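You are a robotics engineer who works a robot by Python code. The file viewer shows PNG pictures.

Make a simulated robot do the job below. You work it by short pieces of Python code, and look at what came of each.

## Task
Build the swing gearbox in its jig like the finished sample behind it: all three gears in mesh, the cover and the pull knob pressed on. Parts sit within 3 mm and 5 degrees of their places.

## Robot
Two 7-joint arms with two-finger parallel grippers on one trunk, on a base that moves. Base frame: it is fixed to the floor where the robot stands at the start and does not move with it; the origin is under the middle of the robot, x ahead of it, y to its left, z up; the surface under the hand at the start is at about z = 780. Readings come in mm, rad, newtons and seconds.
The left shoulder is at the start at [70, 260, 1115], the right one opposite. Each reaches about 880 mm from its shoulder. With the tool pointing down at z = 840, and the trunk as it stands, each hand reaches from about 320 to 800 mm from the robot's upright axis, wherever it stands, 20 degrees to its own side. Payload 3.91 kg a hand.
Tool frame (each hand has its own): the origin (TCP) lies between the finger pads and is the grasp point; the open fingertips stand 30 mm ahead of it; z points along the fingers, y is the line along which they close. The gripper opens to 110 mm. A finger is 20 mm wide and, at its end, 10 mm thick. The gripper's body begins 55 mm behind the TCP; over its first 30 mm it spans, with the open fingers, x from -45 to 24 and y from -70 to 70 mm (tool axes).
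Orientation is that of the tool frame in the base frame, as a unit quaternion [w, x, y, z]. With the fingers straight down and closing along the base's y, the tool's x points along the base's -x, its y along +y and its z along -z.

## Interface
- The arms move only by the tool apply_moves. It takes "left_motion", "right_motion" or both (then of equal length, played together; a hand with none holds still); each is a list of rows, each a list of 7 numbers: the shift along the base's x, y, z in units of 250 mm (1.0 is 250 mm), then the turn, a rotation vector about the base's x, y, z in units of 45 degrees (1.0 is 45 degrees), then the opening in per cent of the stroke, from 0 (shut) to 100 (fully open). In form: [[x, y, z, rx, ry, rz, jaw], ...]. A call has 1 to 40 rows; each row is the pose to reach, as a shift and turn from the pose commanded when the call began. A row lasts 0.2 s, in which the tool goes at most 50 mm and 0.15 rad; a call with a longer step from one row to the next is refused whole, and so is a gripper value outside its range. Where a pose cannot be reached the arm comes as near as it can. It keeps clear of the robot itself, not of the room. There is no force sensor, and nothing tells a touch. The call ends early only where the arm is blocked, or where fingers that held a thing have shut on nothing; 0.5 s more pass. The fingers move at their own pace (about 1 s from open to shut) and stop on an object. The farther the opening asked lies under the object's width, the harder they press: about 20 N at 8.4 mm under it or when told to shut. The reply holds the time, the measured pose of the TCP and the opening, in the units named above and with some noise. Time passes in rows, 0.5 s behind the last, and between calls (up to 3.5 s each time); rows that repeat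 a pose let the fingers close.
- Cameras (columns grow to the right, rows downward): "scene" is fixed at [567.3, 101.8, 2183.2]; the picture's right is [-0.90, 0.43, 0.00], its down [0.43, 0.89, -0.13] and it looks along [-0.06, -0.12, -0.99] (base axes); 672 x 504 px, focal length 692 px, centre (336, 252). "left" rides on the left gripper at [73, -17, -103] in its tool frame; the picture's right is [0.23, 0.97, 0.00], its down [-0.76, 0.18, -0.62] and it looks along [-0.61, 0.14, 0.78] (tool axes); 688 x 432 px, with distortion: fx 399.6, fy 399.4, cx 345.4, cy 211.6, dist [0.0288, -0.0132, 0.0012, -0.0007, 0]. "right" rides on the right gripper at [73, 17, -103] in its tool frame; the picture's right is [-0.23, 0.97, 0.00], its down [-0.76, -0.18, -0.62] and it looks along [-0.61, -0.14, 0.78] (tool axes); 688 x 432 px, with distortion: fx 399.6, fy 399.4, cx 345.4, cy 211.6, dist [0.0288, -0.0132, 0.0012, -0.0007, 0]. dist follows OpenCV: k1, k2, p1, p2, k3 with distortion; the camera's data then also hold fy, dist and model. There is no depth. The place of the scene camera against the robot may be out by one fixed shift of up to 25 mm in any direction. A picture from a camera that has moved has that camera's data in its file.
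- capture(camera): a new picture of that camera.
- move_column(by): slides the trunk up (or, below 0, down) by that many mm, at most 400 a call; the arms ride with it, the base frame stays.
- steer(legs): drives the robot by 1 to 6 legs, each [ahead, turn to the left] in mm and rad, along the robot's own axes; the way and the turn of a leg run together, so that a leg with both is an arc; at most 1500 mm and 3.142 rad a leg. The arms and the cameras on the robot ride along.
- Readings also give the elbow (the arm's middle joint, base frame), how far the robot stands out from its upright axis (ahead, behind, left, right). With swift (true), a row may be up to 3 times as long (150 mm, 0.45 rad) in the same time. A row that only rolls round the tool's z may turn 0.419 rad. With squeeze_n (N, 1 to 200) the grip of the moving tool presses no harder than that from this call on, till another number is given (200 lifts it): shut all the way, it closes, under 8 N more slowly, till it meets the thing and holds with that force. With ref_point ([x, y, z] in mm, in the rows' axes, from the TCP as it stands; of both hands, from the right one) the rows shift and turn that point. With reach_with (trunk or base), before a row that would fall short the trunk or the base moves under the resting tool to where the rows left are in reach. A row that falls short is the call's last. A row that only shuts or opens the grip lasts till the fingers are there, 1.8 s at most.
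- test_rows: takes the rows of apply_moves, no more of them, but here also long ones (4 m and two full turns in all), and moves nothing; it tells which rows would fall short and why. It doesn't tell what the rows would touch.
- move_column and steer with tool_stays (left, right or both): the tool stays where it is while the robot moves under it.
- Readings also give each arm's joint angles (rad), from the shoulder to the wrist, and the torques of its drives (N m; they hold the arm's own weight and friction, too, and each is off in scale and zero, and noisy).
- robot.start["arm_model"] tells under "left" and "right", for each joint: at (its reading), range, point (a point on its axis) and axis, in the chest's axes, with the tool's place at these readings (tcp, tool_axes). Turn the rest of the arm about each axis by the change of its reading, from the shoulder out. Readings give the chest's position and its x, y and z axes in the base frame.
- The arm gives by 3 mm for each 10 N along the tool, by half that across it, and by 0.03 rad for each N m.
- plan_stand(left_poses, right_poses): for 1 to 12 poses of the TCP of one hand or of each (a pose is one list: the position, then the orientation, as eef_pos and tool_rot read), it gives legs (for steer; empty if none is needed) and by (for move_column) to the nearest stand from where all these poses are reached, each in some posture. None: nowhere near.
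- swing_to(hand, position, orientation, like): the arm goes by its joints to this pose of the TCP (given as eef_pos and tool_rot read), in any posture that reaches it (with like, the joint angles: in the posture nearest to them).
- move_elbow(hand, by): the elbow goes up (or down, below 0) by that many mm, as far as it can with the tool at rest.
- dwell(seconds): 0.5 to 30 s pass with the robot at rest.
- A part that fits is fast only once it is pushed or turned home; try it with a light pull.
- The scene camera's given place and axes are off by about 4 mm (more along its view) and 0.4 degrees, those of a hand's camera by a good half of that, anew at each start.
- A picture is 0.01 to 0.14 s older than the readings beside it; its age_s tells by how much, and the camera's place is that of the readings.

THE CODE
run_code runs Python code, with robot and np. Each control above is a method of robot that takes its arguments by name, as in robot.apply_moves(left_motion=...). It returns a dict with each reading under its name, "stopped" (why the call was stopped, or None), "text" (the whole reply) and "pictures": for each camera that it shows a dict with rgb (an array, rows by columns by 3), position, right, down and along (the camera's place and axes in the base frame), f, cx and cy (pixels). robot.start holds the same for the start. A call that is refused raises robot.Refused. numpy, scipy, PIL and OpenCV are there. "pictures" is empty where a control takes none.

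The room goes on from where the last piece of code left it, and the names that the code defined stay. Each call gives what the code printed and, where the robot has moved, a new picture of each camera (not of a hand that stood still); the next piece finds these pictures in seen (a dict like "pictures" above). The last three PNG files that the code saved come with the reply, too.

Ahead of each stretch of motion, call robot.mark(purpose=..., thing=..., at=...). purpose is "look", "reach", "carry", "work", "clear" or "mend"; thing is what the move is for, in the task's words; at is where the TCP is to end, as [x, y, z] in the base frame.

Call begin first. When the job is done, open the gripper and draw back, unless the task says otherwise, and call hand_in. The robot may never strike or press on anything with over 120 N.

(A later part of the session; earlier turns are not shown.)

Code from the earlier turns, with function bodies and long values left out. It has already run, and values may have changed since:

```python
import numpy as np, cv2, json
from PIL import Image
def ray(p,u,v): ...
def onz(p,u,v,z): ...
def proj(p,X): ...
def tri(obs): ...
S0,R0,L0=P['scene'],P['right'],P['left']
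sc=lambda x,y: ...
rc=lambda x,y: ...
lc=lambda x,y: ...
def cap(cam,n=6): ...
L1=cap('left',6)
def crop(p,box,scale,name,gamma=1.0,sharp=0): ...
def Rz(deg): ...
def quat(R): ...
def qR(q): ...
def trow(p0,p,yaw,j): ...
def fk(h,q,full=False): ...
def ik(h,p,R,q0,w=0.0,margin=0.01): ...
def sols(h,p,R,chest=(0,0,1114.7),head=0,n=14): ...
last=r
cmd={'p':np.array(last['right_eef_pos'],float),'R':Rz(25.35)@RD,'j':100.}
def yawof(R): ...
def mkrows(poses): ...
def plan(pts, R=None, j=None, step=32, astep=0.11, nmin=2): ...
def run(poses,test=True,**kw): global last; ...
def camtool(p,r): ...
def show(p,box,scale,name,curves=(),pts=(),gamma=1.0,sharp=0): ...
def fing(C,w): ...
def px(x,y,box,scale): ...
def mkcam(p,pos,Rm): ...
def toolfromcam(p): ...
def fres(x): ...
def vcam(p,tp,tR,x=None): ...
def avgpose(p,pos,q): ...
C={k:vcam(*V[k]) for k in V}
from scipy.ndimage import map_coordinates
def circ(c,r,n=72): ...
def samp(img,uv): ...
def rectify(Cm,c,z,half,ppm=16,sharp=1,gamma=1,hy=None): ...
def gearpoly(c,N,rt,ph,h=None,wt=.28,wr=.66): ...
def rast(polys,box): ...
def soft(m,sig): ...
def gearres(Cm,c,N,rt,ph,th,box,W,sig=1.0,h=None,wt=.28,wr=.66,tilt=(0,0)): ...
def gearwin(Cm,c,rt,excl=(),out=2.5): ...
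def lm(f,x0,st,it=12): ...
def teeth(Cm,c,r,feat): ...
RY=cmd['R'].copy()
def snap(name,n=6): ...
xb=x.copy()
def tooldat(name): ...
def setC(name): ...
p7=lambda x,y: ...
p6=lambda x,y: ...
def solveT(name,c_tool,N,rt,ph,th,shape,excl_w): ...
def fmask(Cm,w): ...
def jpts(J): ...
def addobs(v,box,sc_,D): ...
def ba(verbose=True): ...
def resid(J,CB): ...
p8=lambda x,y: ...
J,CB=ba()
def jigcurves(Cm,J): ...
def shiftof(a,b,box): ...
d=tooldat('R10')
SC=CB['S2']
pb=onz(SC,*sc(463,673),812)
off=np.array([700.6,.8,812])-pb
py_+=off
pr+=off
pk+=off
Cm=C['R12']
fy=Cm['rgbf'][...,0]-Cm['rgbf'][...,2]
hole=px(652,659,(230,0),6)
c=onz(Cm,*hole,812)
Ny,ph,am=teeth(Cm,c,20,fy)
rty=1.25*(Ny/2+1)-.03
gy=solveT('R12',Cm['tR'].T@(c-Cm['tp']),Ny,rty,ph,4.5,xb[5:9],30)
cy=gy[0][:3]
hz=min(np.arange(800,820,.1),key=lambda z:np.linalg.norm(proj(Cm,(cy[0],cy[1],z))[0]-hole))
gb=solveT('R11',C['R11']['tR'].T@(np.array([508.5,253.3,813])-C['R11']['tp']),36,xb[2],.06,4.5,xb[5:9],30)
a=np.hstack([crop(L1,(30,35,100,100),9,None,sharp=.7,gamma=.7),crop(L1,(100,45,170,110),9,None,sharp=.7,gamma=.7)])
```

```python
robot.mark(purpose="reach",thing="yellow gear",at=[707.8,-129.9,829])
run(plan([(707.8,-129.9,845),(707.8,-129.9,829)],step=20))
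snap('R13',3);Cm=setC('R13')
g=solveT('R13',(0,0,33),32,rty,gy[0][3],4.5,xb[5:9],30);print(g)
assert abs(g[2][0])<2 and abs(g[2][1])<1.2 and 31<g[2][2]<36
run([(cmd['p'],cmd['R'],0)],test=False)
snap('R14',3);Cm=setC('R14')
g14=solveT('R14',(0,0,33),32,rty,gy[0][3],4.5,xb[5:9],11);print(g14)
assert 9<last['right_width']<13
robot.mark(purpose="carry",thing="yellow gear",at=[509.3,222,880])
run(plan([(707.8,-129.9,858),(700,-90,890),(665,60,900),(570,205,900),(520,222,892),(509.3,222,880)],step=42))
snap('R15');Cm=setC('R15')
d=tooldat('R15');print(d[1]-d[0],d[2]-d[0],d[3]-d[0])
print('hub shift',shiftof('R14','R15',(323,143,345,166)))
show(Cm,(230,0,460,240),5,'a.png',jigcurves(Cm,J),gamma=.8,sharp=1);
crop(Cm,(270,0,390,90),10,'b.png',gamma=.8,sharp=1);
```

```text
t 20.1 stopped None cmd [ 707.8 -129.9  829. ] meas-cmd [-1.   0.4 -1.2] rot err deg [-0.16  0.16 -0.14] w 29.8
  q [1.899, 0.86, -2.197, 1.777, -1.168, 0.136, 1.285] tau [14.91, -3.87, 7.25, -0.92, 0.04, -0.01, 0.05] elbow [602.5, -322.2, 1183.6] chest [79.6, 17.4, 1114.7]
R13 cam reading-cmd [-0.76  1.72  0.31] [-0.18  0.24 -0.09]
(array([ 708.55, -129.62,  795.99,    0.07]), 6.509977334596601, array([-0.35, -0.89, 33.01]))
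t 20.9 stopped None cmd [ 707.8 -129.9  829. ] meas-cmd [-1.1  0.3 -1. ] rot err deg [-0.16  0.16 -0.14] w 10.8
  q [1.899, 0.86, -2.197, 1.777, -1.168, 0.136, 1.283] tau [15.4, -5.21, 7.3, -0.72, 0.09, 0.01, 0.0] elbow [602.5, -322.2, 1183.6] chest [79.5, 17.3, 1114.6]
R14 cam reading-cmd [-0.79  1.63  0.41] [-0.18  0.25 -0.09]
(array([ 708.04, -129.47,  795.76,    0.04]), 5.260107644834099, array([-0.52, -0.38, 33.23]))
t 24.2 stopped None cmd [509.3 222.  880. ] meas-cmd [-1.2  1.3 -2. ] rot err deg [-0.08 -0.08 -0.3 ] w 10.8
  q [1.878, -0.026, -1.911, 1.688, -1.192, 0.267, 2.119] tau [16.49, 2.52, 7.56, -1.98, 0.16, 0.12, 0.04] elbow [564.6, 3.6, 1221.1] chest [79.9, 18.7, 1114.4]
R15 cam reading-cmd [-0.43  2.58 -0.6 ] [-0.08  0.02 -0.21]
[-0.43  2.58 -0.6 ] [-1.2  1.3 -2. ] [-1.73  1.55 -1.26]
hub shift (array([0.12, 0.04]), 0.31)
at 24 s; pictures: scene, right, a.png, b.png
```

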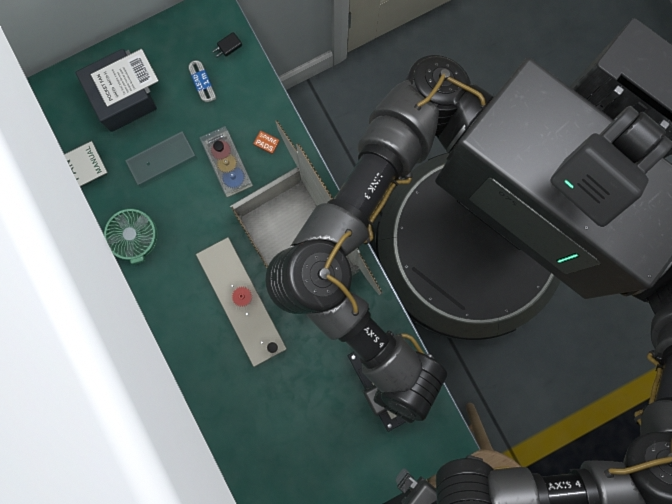

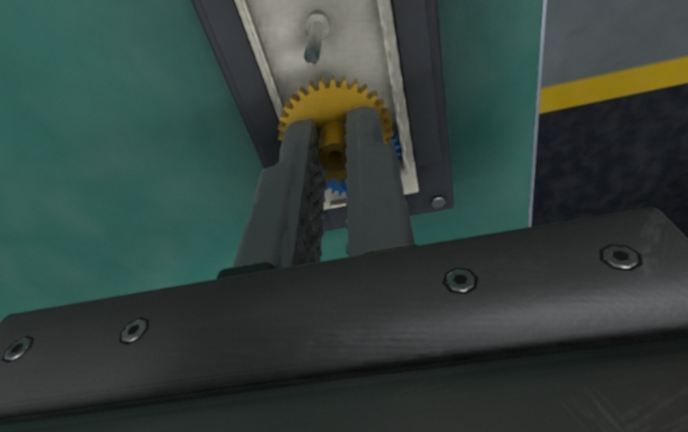

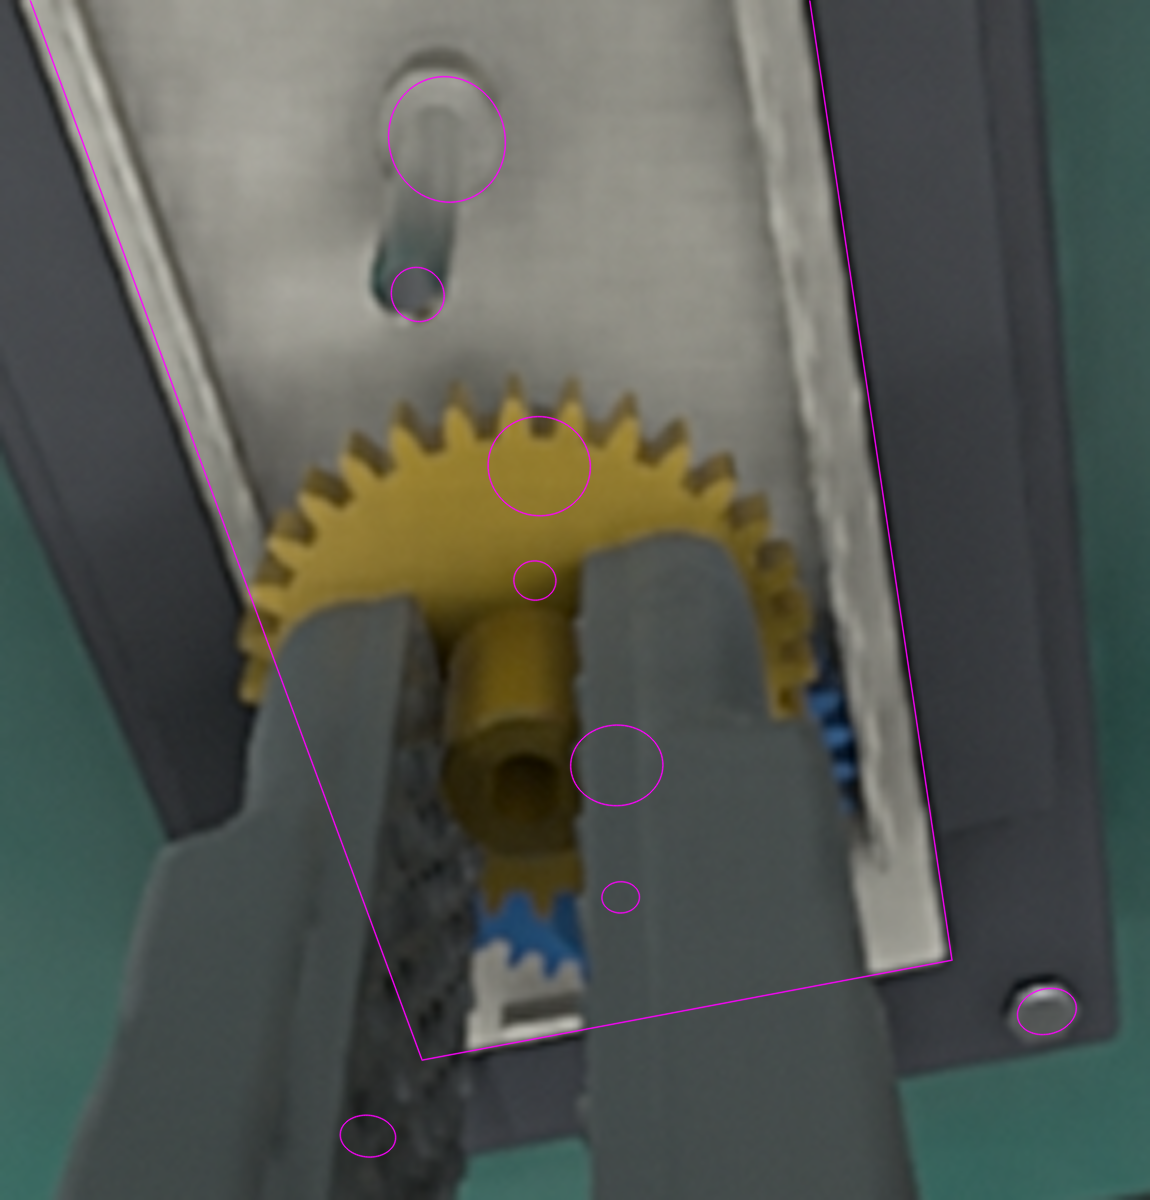

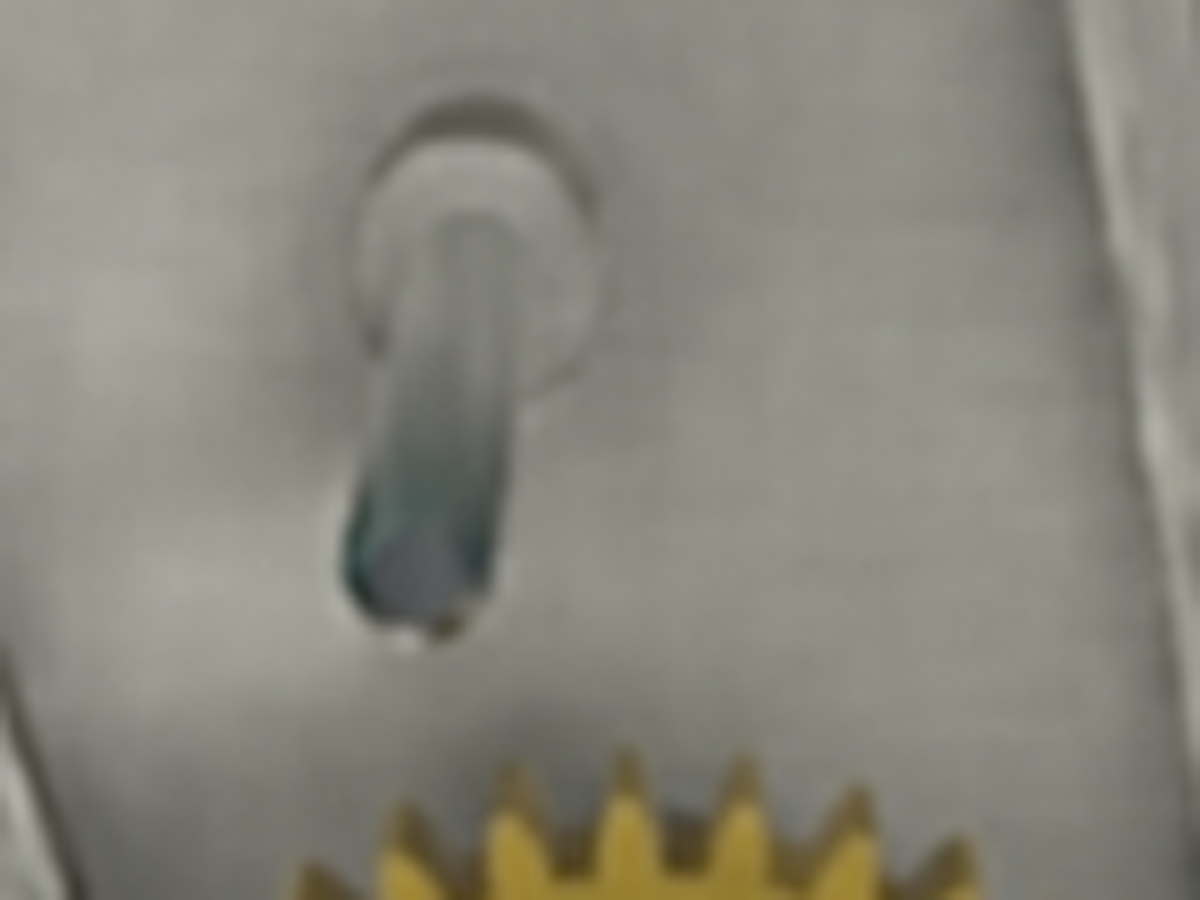

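```python
addobs('R15',(270,0),10,{'rt':(416,578,.35),'rb':(477,266,.35)})
addobs('R15',(230,0),5,{'c-+':(947,958),'s-+':(1044,1011)})
addobs('R9',(230,0),6,{'yt':(497,297,.25),'yb':(520,170,.6),'c-+':(1125,947),'s-+':(1263,1026,.5)})
addobs('R11',(230,0),6,{'yt':(505,210,.25),'yb':(522,106,.7),'bt':(634,694,.4)})
J,CB=ba();resid(J,CB)
def camM(Cm): return np.array([Cm['right'],Cm['down'],Cm['along']]).T
def carry(X,Ca,Cb): return Cb['position']+camM(Cb)@camM(Ca).T@(np.array(X)-Ca['position'])
gw=carry(g14[0][:3],C['R14'],CB['R15']); gbm=carry(g14[0][:3]-[0,0,11],C['R14'],CB['R15'])
print('pin',jpts(J)['yt'],'gear',gw,gbm,'hole',onz(CB['R15'],*px(524,785,(230,0),5),gw[2]+15.7),'need',jpts(J)['yt']-gbm)
```

```text
{'x': (509.37, 0.23), 'y': (221.43, 0.49), 'z': (807.26, 1.23), 'yaw': (2.29, 0.14), 'dr': (29.44, 0.28), 'db': (31.72, 0.24), 'hw': (29.65, 0.19), 'y0': (-68.35, 0.39), 'y1': (64.2, 0.51), 'hb': (1.15, 0.67), 'hr': (6.42, 0.67), 'ts': (24.86, 0.68), 'tl': (43.59, 0.63), 'sx': (39.1, 0.2), 'sy0': (-78.67, 0.41), 'sy1': (73.89, 0.55), 'sz': (-0.17, 0.62)} chi2 38.6 cam [-4.24  2.39  1.26] [ 0.03 -0.31 -0.14]
R6 [-0.05  0.15  0.03] [-0.02  0.   -0.01]
R7 [-0.06 -0.07  0.04] [ 0.01 -0.02 -0.02]
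R8 [ 0.3  -0.32  0.14] [0.01 0.   0.01]
S2 [ 1.56  0.53 28.5 ] [ 0.07 -0.04 -0.08]
R15 [-0.32  0.37 -0.09] [0.   0.01 0.  ]
R9 [ 0.39  0.01 -0.02] [ 0.   -0.    0.01]
R11 [-0.26 -0.13 -0.13] [0.   0.01 0.01]
R6 {'rt': [-0.1, 0.8], 'rb': [-0.2, -0.4], 'yt': [0.3, 1.1], 'yb': [-0.3, -0.6], 'bb': [-0.3, -1.0], 'c+-': [-0.1, 0.2], 'c--': [0.4, -0.1], 's+-': [0.2, 0.1]}
R7 {'rt': [0.1, -0.2], 'rb': [0.0, 0.4], 'yt': [0.1, 0.7], 'yb': [-0.5, 0.1], 'bb': [0.2, 0.1], 'bt': [0.2, 0.6], 'c-+': [-0.5, 0.0], 's-+': [0.1, -0.1]}
R8 {'yt': [-0.1, -0.1], 'yb': [-0.0, 0.6], 'c-+': [-0.0, 0.1], 's-+': [0.5, 0.1]}
S2 {'s+-': [-0.0, 0.0], 's--': [0.0, -0.1], 's-+': [-0.1, 0.0], 's++': [0.1, 0.1], 'c+-': [0.1, -0.3], 'c--': [0.1, -0.0], 'c-+': [-0.6, 0.2], 'c++': [-0.3, -0.5]}
R15 {'rt': [-0.0, -0.0], 'rb': [0.1, 0.1], 'c-+': [0.1, -0.0], 's-+': [-0.0, -0.1]}
R9 {'yt': [-0.1, -0.1], 'yb': [0.1, 0.7], 'c-+': [0.3, -0.0], 's-+': [-0.2, -0.2]}
R11 {'yt': [-0.1, -0.0], 'yb': [0.5, 0.7], 'bt': [0.3, -0.2]}
pin [509.37 221.43 832.12] gear [509.35 222.89 846.6 ] [509.4  222.95 835.6 ] hole [509.28 222.6  862.3 ] need [-0.03 -1.52 -3.48]
at 24 s; pictures: none, as the robot has not moved
```

```python
robot.mark(purpose="carry",thing="yellow gear",at=[509.25,220.6,850.5])
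zs=[(220.7,879.3),(220.6,878),(220.6,875),(220.6,870),(220.6,864),(220.6,859),(220.6,856),(220.6,854.5),(220.6,853)]
run([((509.25,y,z),cmd['R'],0) for y,z in zs])
snap('R16');Cm=setC('R16')
d=tooldat('R16');print(d[1]-d[0],d[2]-d[0],d[3]-d[0])
print('hub shift',shiftof('R15','R16',(323,143,345,166)),'teeth',shiftof('R15','R16',(325,80,365,95)))
show(Cm,(230,0,470,250),5,'a.png',jigcurves(Cm,J),gamma=.8,sharp=1);
```

```text
t 26.2 stopped None cmd [509.25 220.6  853.  ] meas-cmd [-0.75  0.4   1.8 ] rot err deg [ 0.08 -0.08 -0.14] w 10.8
  q [1.829, -0.026, -1.934, 1.684, -1.175, 0.213, 2.115] tau [16.47, 1.31, 6.68, -1.21, -0.34, 0.32, 0.07] elbow [569.9, 4.2, 1203.6] chest [79.7, 19.0, 1114.4]
R16 cam reading-cmd [-1.08  0.37  1.3 ] [ 0.08  0.02 -0.2 ]
[-1.08  0.37  1.3 ] [-0.75  0.4   1.8 ] [-0.53  1.6   0.68]
hub shift (array([0.2 , 3.77]), 0.8) teeth (array([ 0.2 , -0.48]), 0.4)
at 26 s; pictures: scene, right, a.png
```

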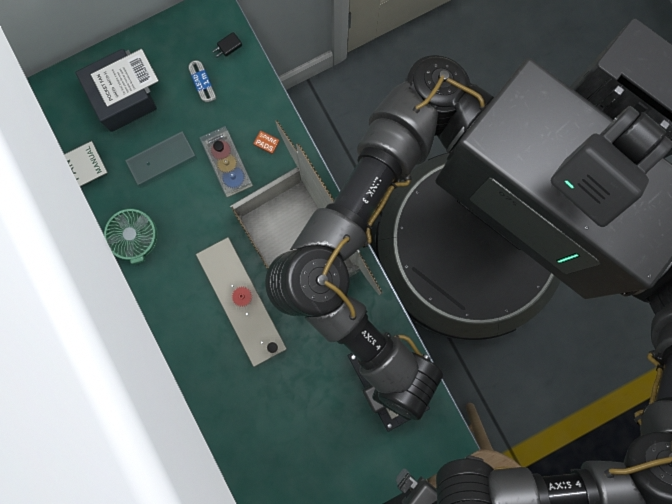

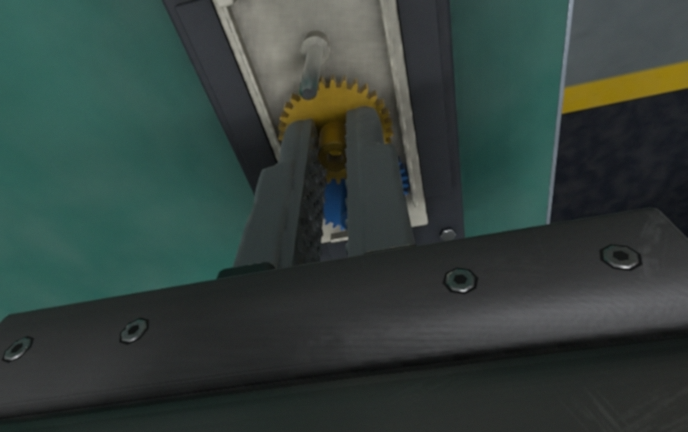

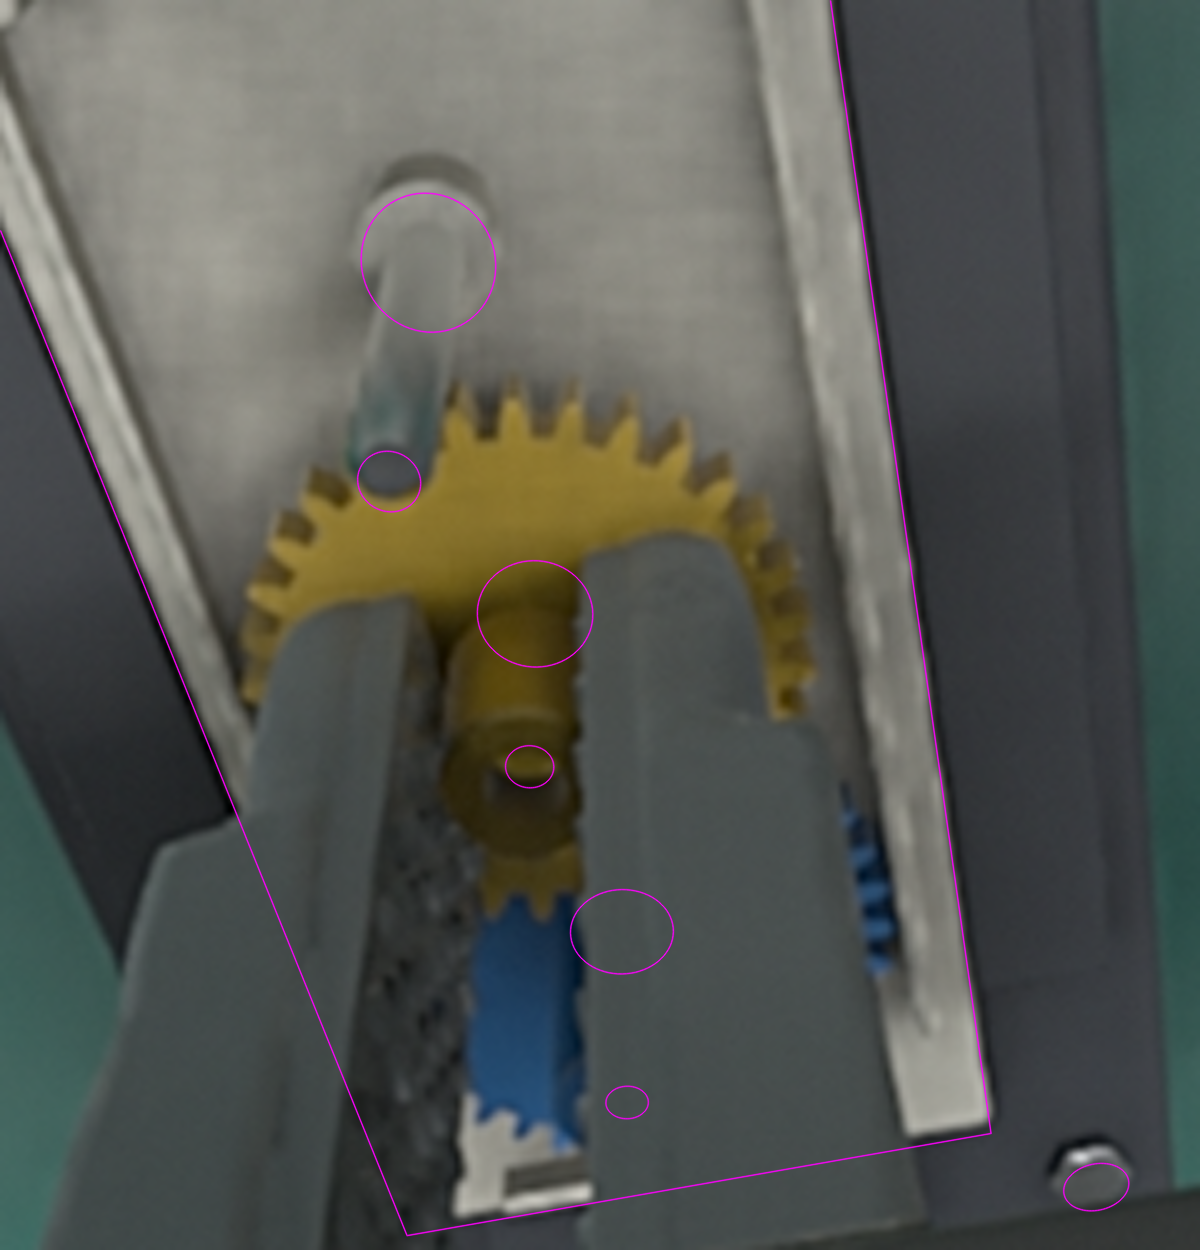

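```python
robot.mark(purpose="work",thing="yellow gear",at=[509.25,220.6,852.5])
run([((509.25,220.6,853),Rz(a)@RY,0) for a in (2,5,8,11,14)])
snap('R17');Cm=setC('R17')
d=tooldat('R17');print(d[1]-d[0],d[2]-d[0],d[3]-d[0])
print('teeth',shiftof('R15','R17',(325,80,365,95)))
show(Cm,(230,0,520,250),5,'a.png',jigcurves(Cm,J),gamma=.8,sharp=1);
```

```text
t 27.4 stopped None cmd [509.25 220.6  853.  ] meas-cmd [-1.15  0.5   0.1 ] rot err deg [-0.02  0.16 -0.39] w 10.8
  q [1.84, -0.031, -1.955, 1.686, -1.148, 0.225, 1.881] tau [17.22, 1.39, 6.62, -1.12, -0.36, 0.55, -0.09] elbow [567.2, 6.1, 1202.9] chest [79.7, 18.9, 1114.4]
R17 cam reading-cmd [-0.67  1.73 -1.28] [ 0.09  0.15 -0.4 ]
[-0.67  1.73 -1.28] [-1.15  0.5   0.1 ] [-1.48  1.87 -0.38]
teeth (array([ 0.4 , -0.43]), 1.1)
at 27 s; pictures: scene, right, a.png
```

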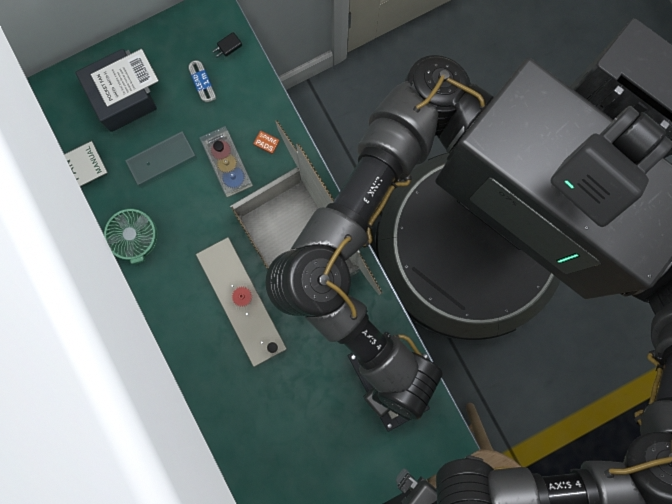

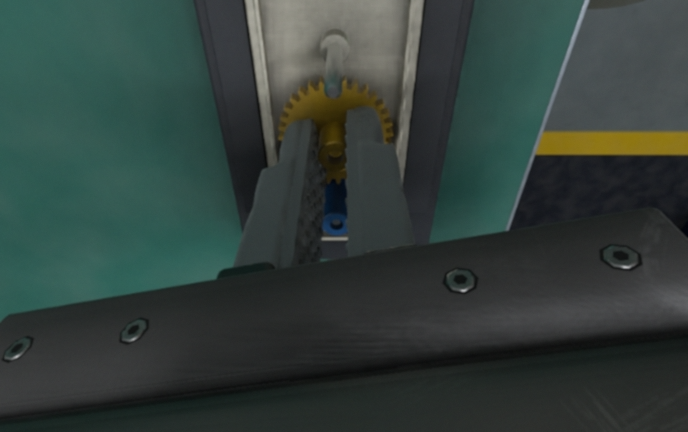

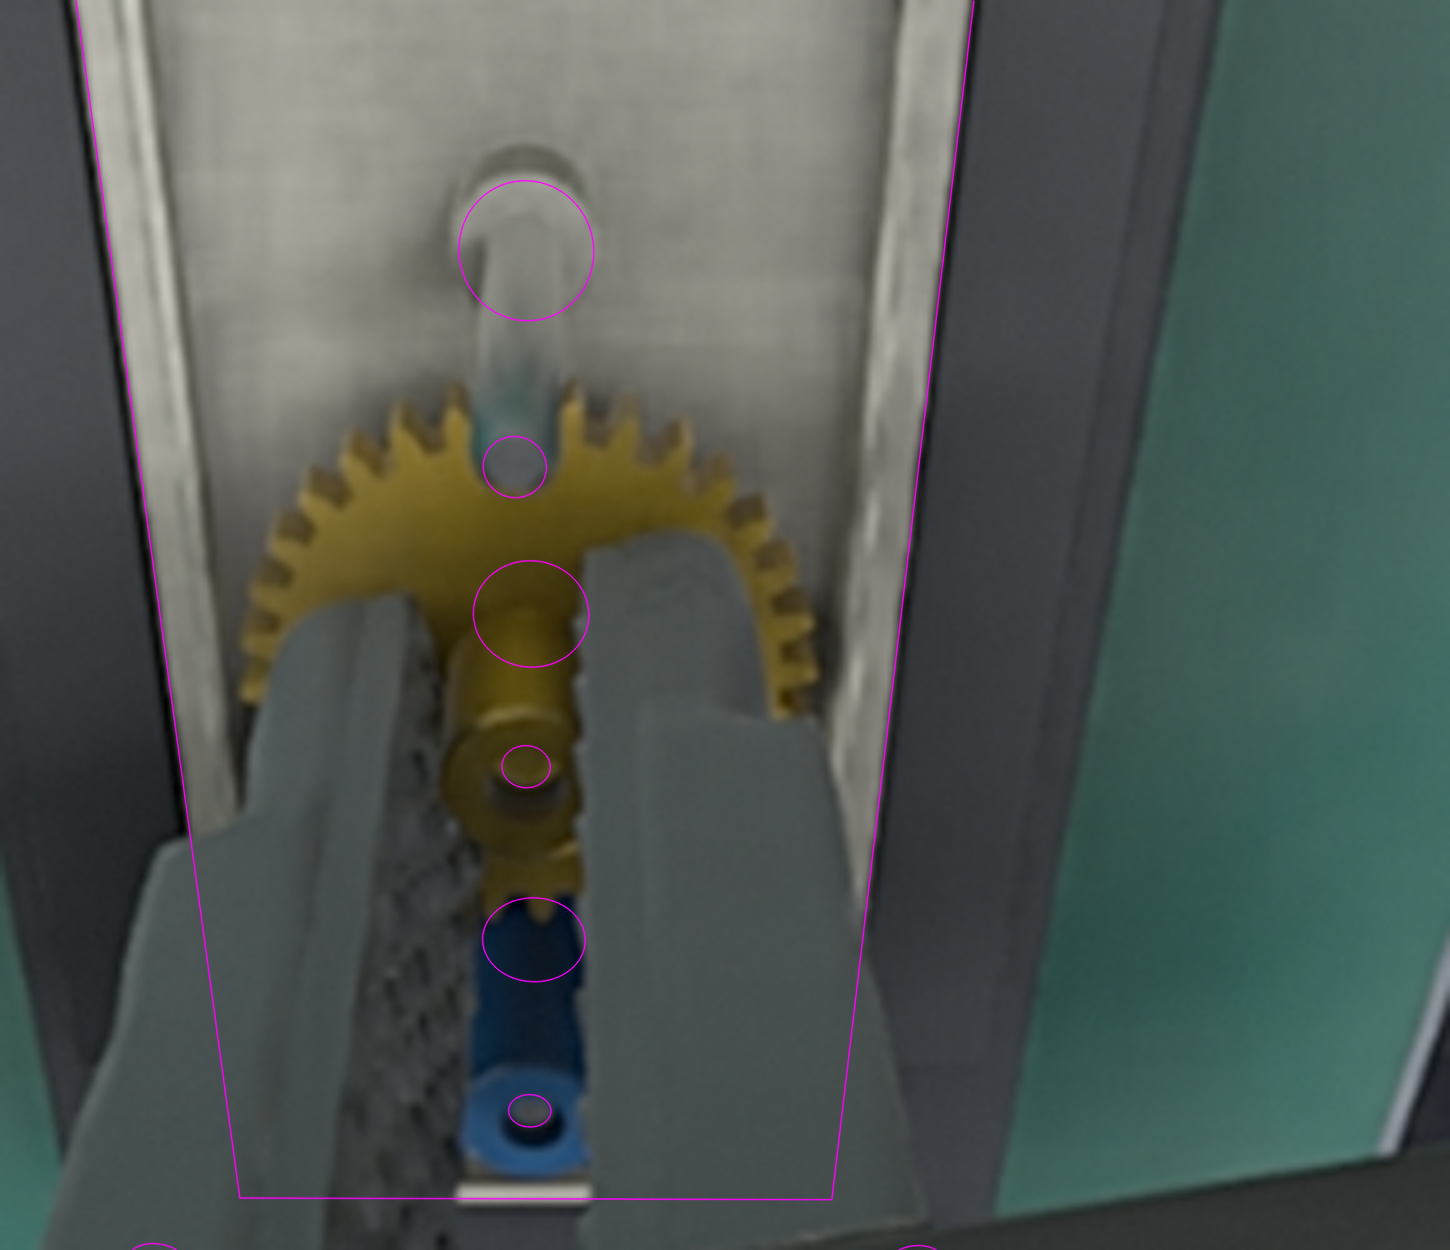

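```python
def jw(P_): return np.array(P_,float)@Rz(J[3]).T+J[:3]
def edgepos(Cm,p0,n,half=1.5,sign=-1,img=None):
    g=cv2.cvtColor(Cm['rgbf'],cv2.COLOR_RGB2GRAY) if img is None else img
    t=np.arange(-half,half+.001,.05); v=map_coordinates(g,proj(Cm,p0+t[:,None]*n)[:,::-1].T,order=3,mode='nearest',prefilter=False)
    dv=sign*np.gradient(v); i=np.argmax(dv); w=np.clip(dv-.6*dv[i],0,None)*(np.abs(t-t[i])<.8)
    return float((w@t)/max(w.sum(),1e-9)),dv[i]*20
def visible(Cm,P_,w,extra=()):
    uv=proj(Cm,P_)[0]
    if not(3<uv[0]<684 and 3<uv[1]<(312-0.165*uv[0]-8)): return False
    return all(cv2.pointPolygonTest(np.array(q,np.float32),(float(uv[0]),float(uv[1])),True)<-4 for q in list(fmask(Cm,w))+list(extra))
def platew(name,w=11,rg=24.5,gz=33):
    Cm=C[name]; out={}; ex=[proj(Cm,circ(Cm['tp']-[0,0,gz],rg))] if rg else []
    for sg in (-1,1):
        L=[]
        for y in np.arange(-55,60,1.):
            p0=jw((sg*J[6],y,0))
            if visible(Cm,p0,w,ex):
                t,a=edgepos(Cm,p0,Rz(J[3])@[sg,0,0]); L.append((y,t))
        out[sg]=np.array(L)
    yc=np.mean([out[sg][:,0].mean() for sg in out]); F={sg:np.polyfit(out[sg][:,0]-yc,out[sg][:,1],1) for sg in out}
    dw=(F[1][1]+F[-1][1])/2; dx=(F[1][1]-F[-1][1])/2
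    return dict(n=[len(out[k]) for k in out],yc=round(yc),dz=round(-dw/J[6]*(Cm['position'][2]-J[2]),2),dx=round(-dx,2),yaw=round(np.degrees((F[1][0]-F[-1][0])/2),2),z=Cm['tp'][2])
for k in ['R8','R9','R10','R11','R15','R16','R17']: print(k,platew(k,30 if k=='R11' else 11))
def tauF(r):
    q=np.array(r['right_joint angles']);T0,_=fk('right',q)
    return np.array([(fk('right',q+np.eye(7)[i]*1e-4)[0]-T0)/1e-4/1000 for i in range(7)])@np.array(r['chest axes'])
print(tauF(last).T)
```

```text
R8 {'n': [59, 41], 'yc': 18, 'dz': np.float64(0.1), 'dx': np.float64(0.29), 'yaw': np.float64(0.1), 'z': np.float64(873.5000000000001)}
R9 {'n': [58, 44], 'yc': 17, 'dz': np.float64(-0.22), 'dx': np.float64(0.38), 'yaw': np.float64(0.17), 'z': np.float64(864.0)}
R10 {'n': [57, 48], 'yc': 14, 'dz': np.float64(0.9), 'dx': np.float64(-0.01), 'yaw': np.float64(-0.01), 'z': np.float64(845.3)}
R11 {'n': [36, 41], 'yc': 14, 'dz': np.float64(0.45), 'dx': np.float64(-0.42), 'yaw': np.float64(0.06), 'z': np.float64(882.0)}
R15 {'n': [59, 41], 'yc': -12, 'dz': np.float64(-0.36), 'dx': np.float64(-0.49), 'yaw': np.float64(0.12), 'z': np.float64(880.0)}
R16 {'n': [57, 47], 'yc': -18, 'dz': np.float64(0.97), 'dx': np.float64(0.12), 'yaw': np.float64(-0.12), 'z': np.float64(853.0)}
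R17 {'n': [46, 47], 'yc': -19, 'dz': np.float64(0.15), 'dx': np.float64(-0.12), 'yaw': np.float64(-0.15), 'z': np.float64(853.0)}
[[ 0.24  0.36 -0.22 -0.27 -0.14 -0.16 -0.  ]
 [ 0.11 -0.18  0.29 -0.19  0.22 -0.1   0.  ]
 [ 0.4   0.07  0.24 -0.07  0.    0.    0.  ]]
at 27 s; pictures: none, as the robot has not moved
```

```python
robot.mark(purpose="work",thing="yellow gear",at=[509.25,220.6,848.8])
run([((509.25,220.6,z),cmd['R'],0) for z in (851.5,850,848.8)])
snap('R18');Cm=setC('R18')
d=tooldat('R18');print(d[1]-d[0],d[2]-d[0],d[3]-d[0],platew('R18'))
print('teeth',shiftof('R17','R18',(345,80,375,98)))
show(Cm,(230,0,520,250),5,'a.png',jigcurves(Cm,J),gamma=.8,sharp=1);
```

```text
t 28.1 stopped None cmd [509.25 220.6  848.8 ] meas-cmd [-0.25  0.9   3.  ] rot err deg [-0.02  0.16 -0.23] w 10.8
  q [1.847, -0.035, -1.974, 1.688, -1.127, 0.23, 1.883] tau [16.23, 1.57, 5.27, -0.9, -0.65, 0.27, -0.13] elbow [567.1, 5.9, 1207.1] chest [79.3, 17.9, 1115.3]
R18 cam reading-cmd [-0.91  1.63  2.35] [ 0.03  0.17 -0.33]
[-0.91  1.63  2.35] [-0.25  0.9   3.  ] [-1.7   0.43  2.73] {'n': [46, 47], 'yc': -20, 'dz': np.float64(2.26), 'dx': np.float64(0.09), 'yaw': np.float64(0.06), 'z': np.float64(848.8)}
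teeth (array([ 0.17, -0.06]), 0.22)
at 28 s; pictures: scene, a.png
```

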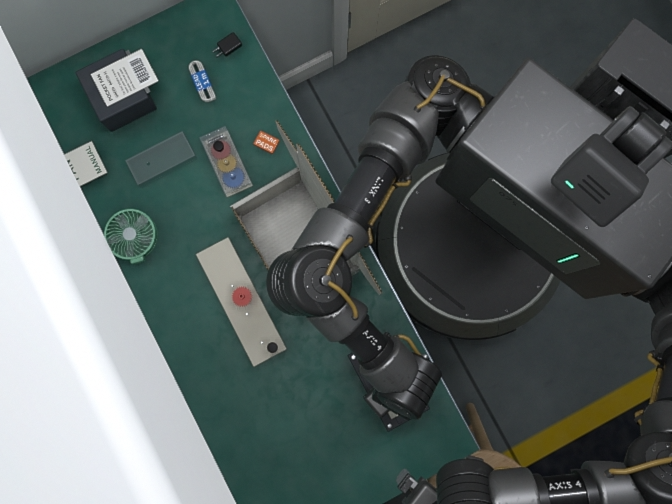

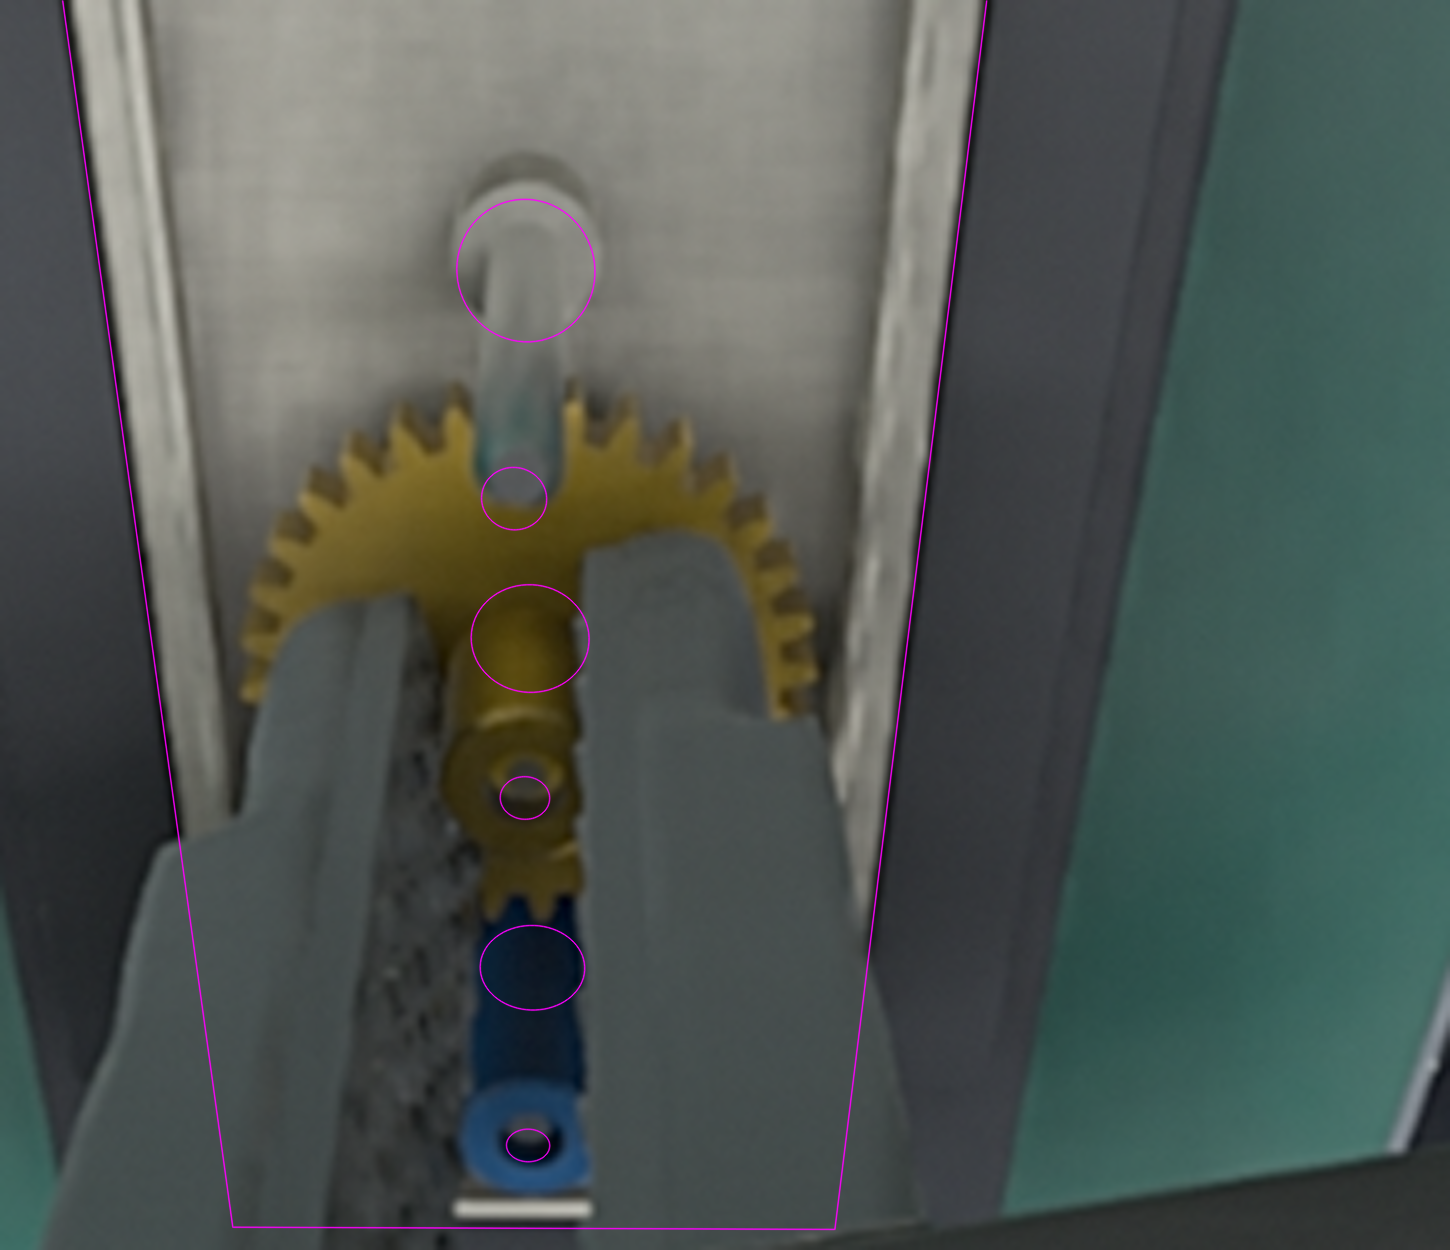

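```python
robot.mark(purpose="clear",thing="yellow gear",at=[509.25,220.6,888])
p0=np.array([509.25,220.6,851.])
run([(p0,cmd['R'],27)]+[(p0+[0,0,dz],Rz(a)@RY,27) for dz,a in [(8,12),(22,7),(37,2)]])
snap('R19');Cm=setC('R19');print(platew('R19',30,0))
show(Cm,(230,0,460,220),6,'a.png',jigcurves(Cm,J),gamma=.8,sharp=1);
gy2=solveT('R19',Cm['tR'].T@(np.array([509.4,221.4,818.5])-Cm['tp']),32,rty,(gy[0][3]+np.radians(13))%(2*np.pi/32),4.5,xb[5:9],30);print('yellow in jig',gy2,np.degrees(gy2[0][3]))
pr=onz(C['R12'],*px(563,594,(320,160),10),805.5);print(pr)
assert abs(gy2[0][2]-819)<2.5
robot.mark(purpose="reach",thing="red gear",at=[pr[0],pr[1],868])
run(plan([(590,180,894),(680,40,890),(pr[0],pr[1],868)],R=RY,step=44))
snap('R20');Cm=setC('R20')
crop(Cm,(230,0,460,200),6,'b.png',gamma=.8,sharp=1);
```

```text
t 29.4 stopped None cmd [509.25 220.6  888.  ] meas-cmd [ 0.45 -0.7  -1.3 ] rot err deg [ 0.    0.   -0.03] w 29.7
  q [1.894, -0.014, -1.901, 1.7, -1.196, 0.279, 2.086] tau [17.72, 1.98, 8.0, -2.97, 0.02, 0.1, 0.0] elbow [568.9, 0.5, 1223.2] chest [79.5, 17.4, 1115.2]
R19 cam reading-cmd [-0.92  1.22 -2.59] [ 0.12  0.22 -0.13]
{'n': [37, 50], 'yc': -15, 'dz': np.float64(-0.1), 'dx': np.float64(-0.05), 'yaw': np.float64(0.13), 'z': np.float64(888.0)}
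yellow in jig (array([509.4 , 221.32, 819.7 ,   0.08]), 10.064736378925634, array([-0.6 , -0.37, 68.3 ])) 4.79631627579924
[701.26 -61.73 805.5 ]
t 32.1 stopped None cmd [701.26 -61.73 868.  ] meas-cmd [-0.36  0.13  0.  ] rot err deg [ 0.16  0.   -0.14] w 29.7
  q [1.981, 0.698, -2.215, 1.78, -1.141, 0.23, 1.438] tau [16.45, -5.01, 7.47, -2.52, -0.01, 0.14, -0.03] elbow [609.5, -265.6, 1218.0] chest [80.6, 19.0, 1114.4]
R20 cam reading-cmd [-1.23  1.13 -0.81] [ 0.31  0.01 -0.08]
at 32 s; pictures: scene, right, a.png, b.png
```

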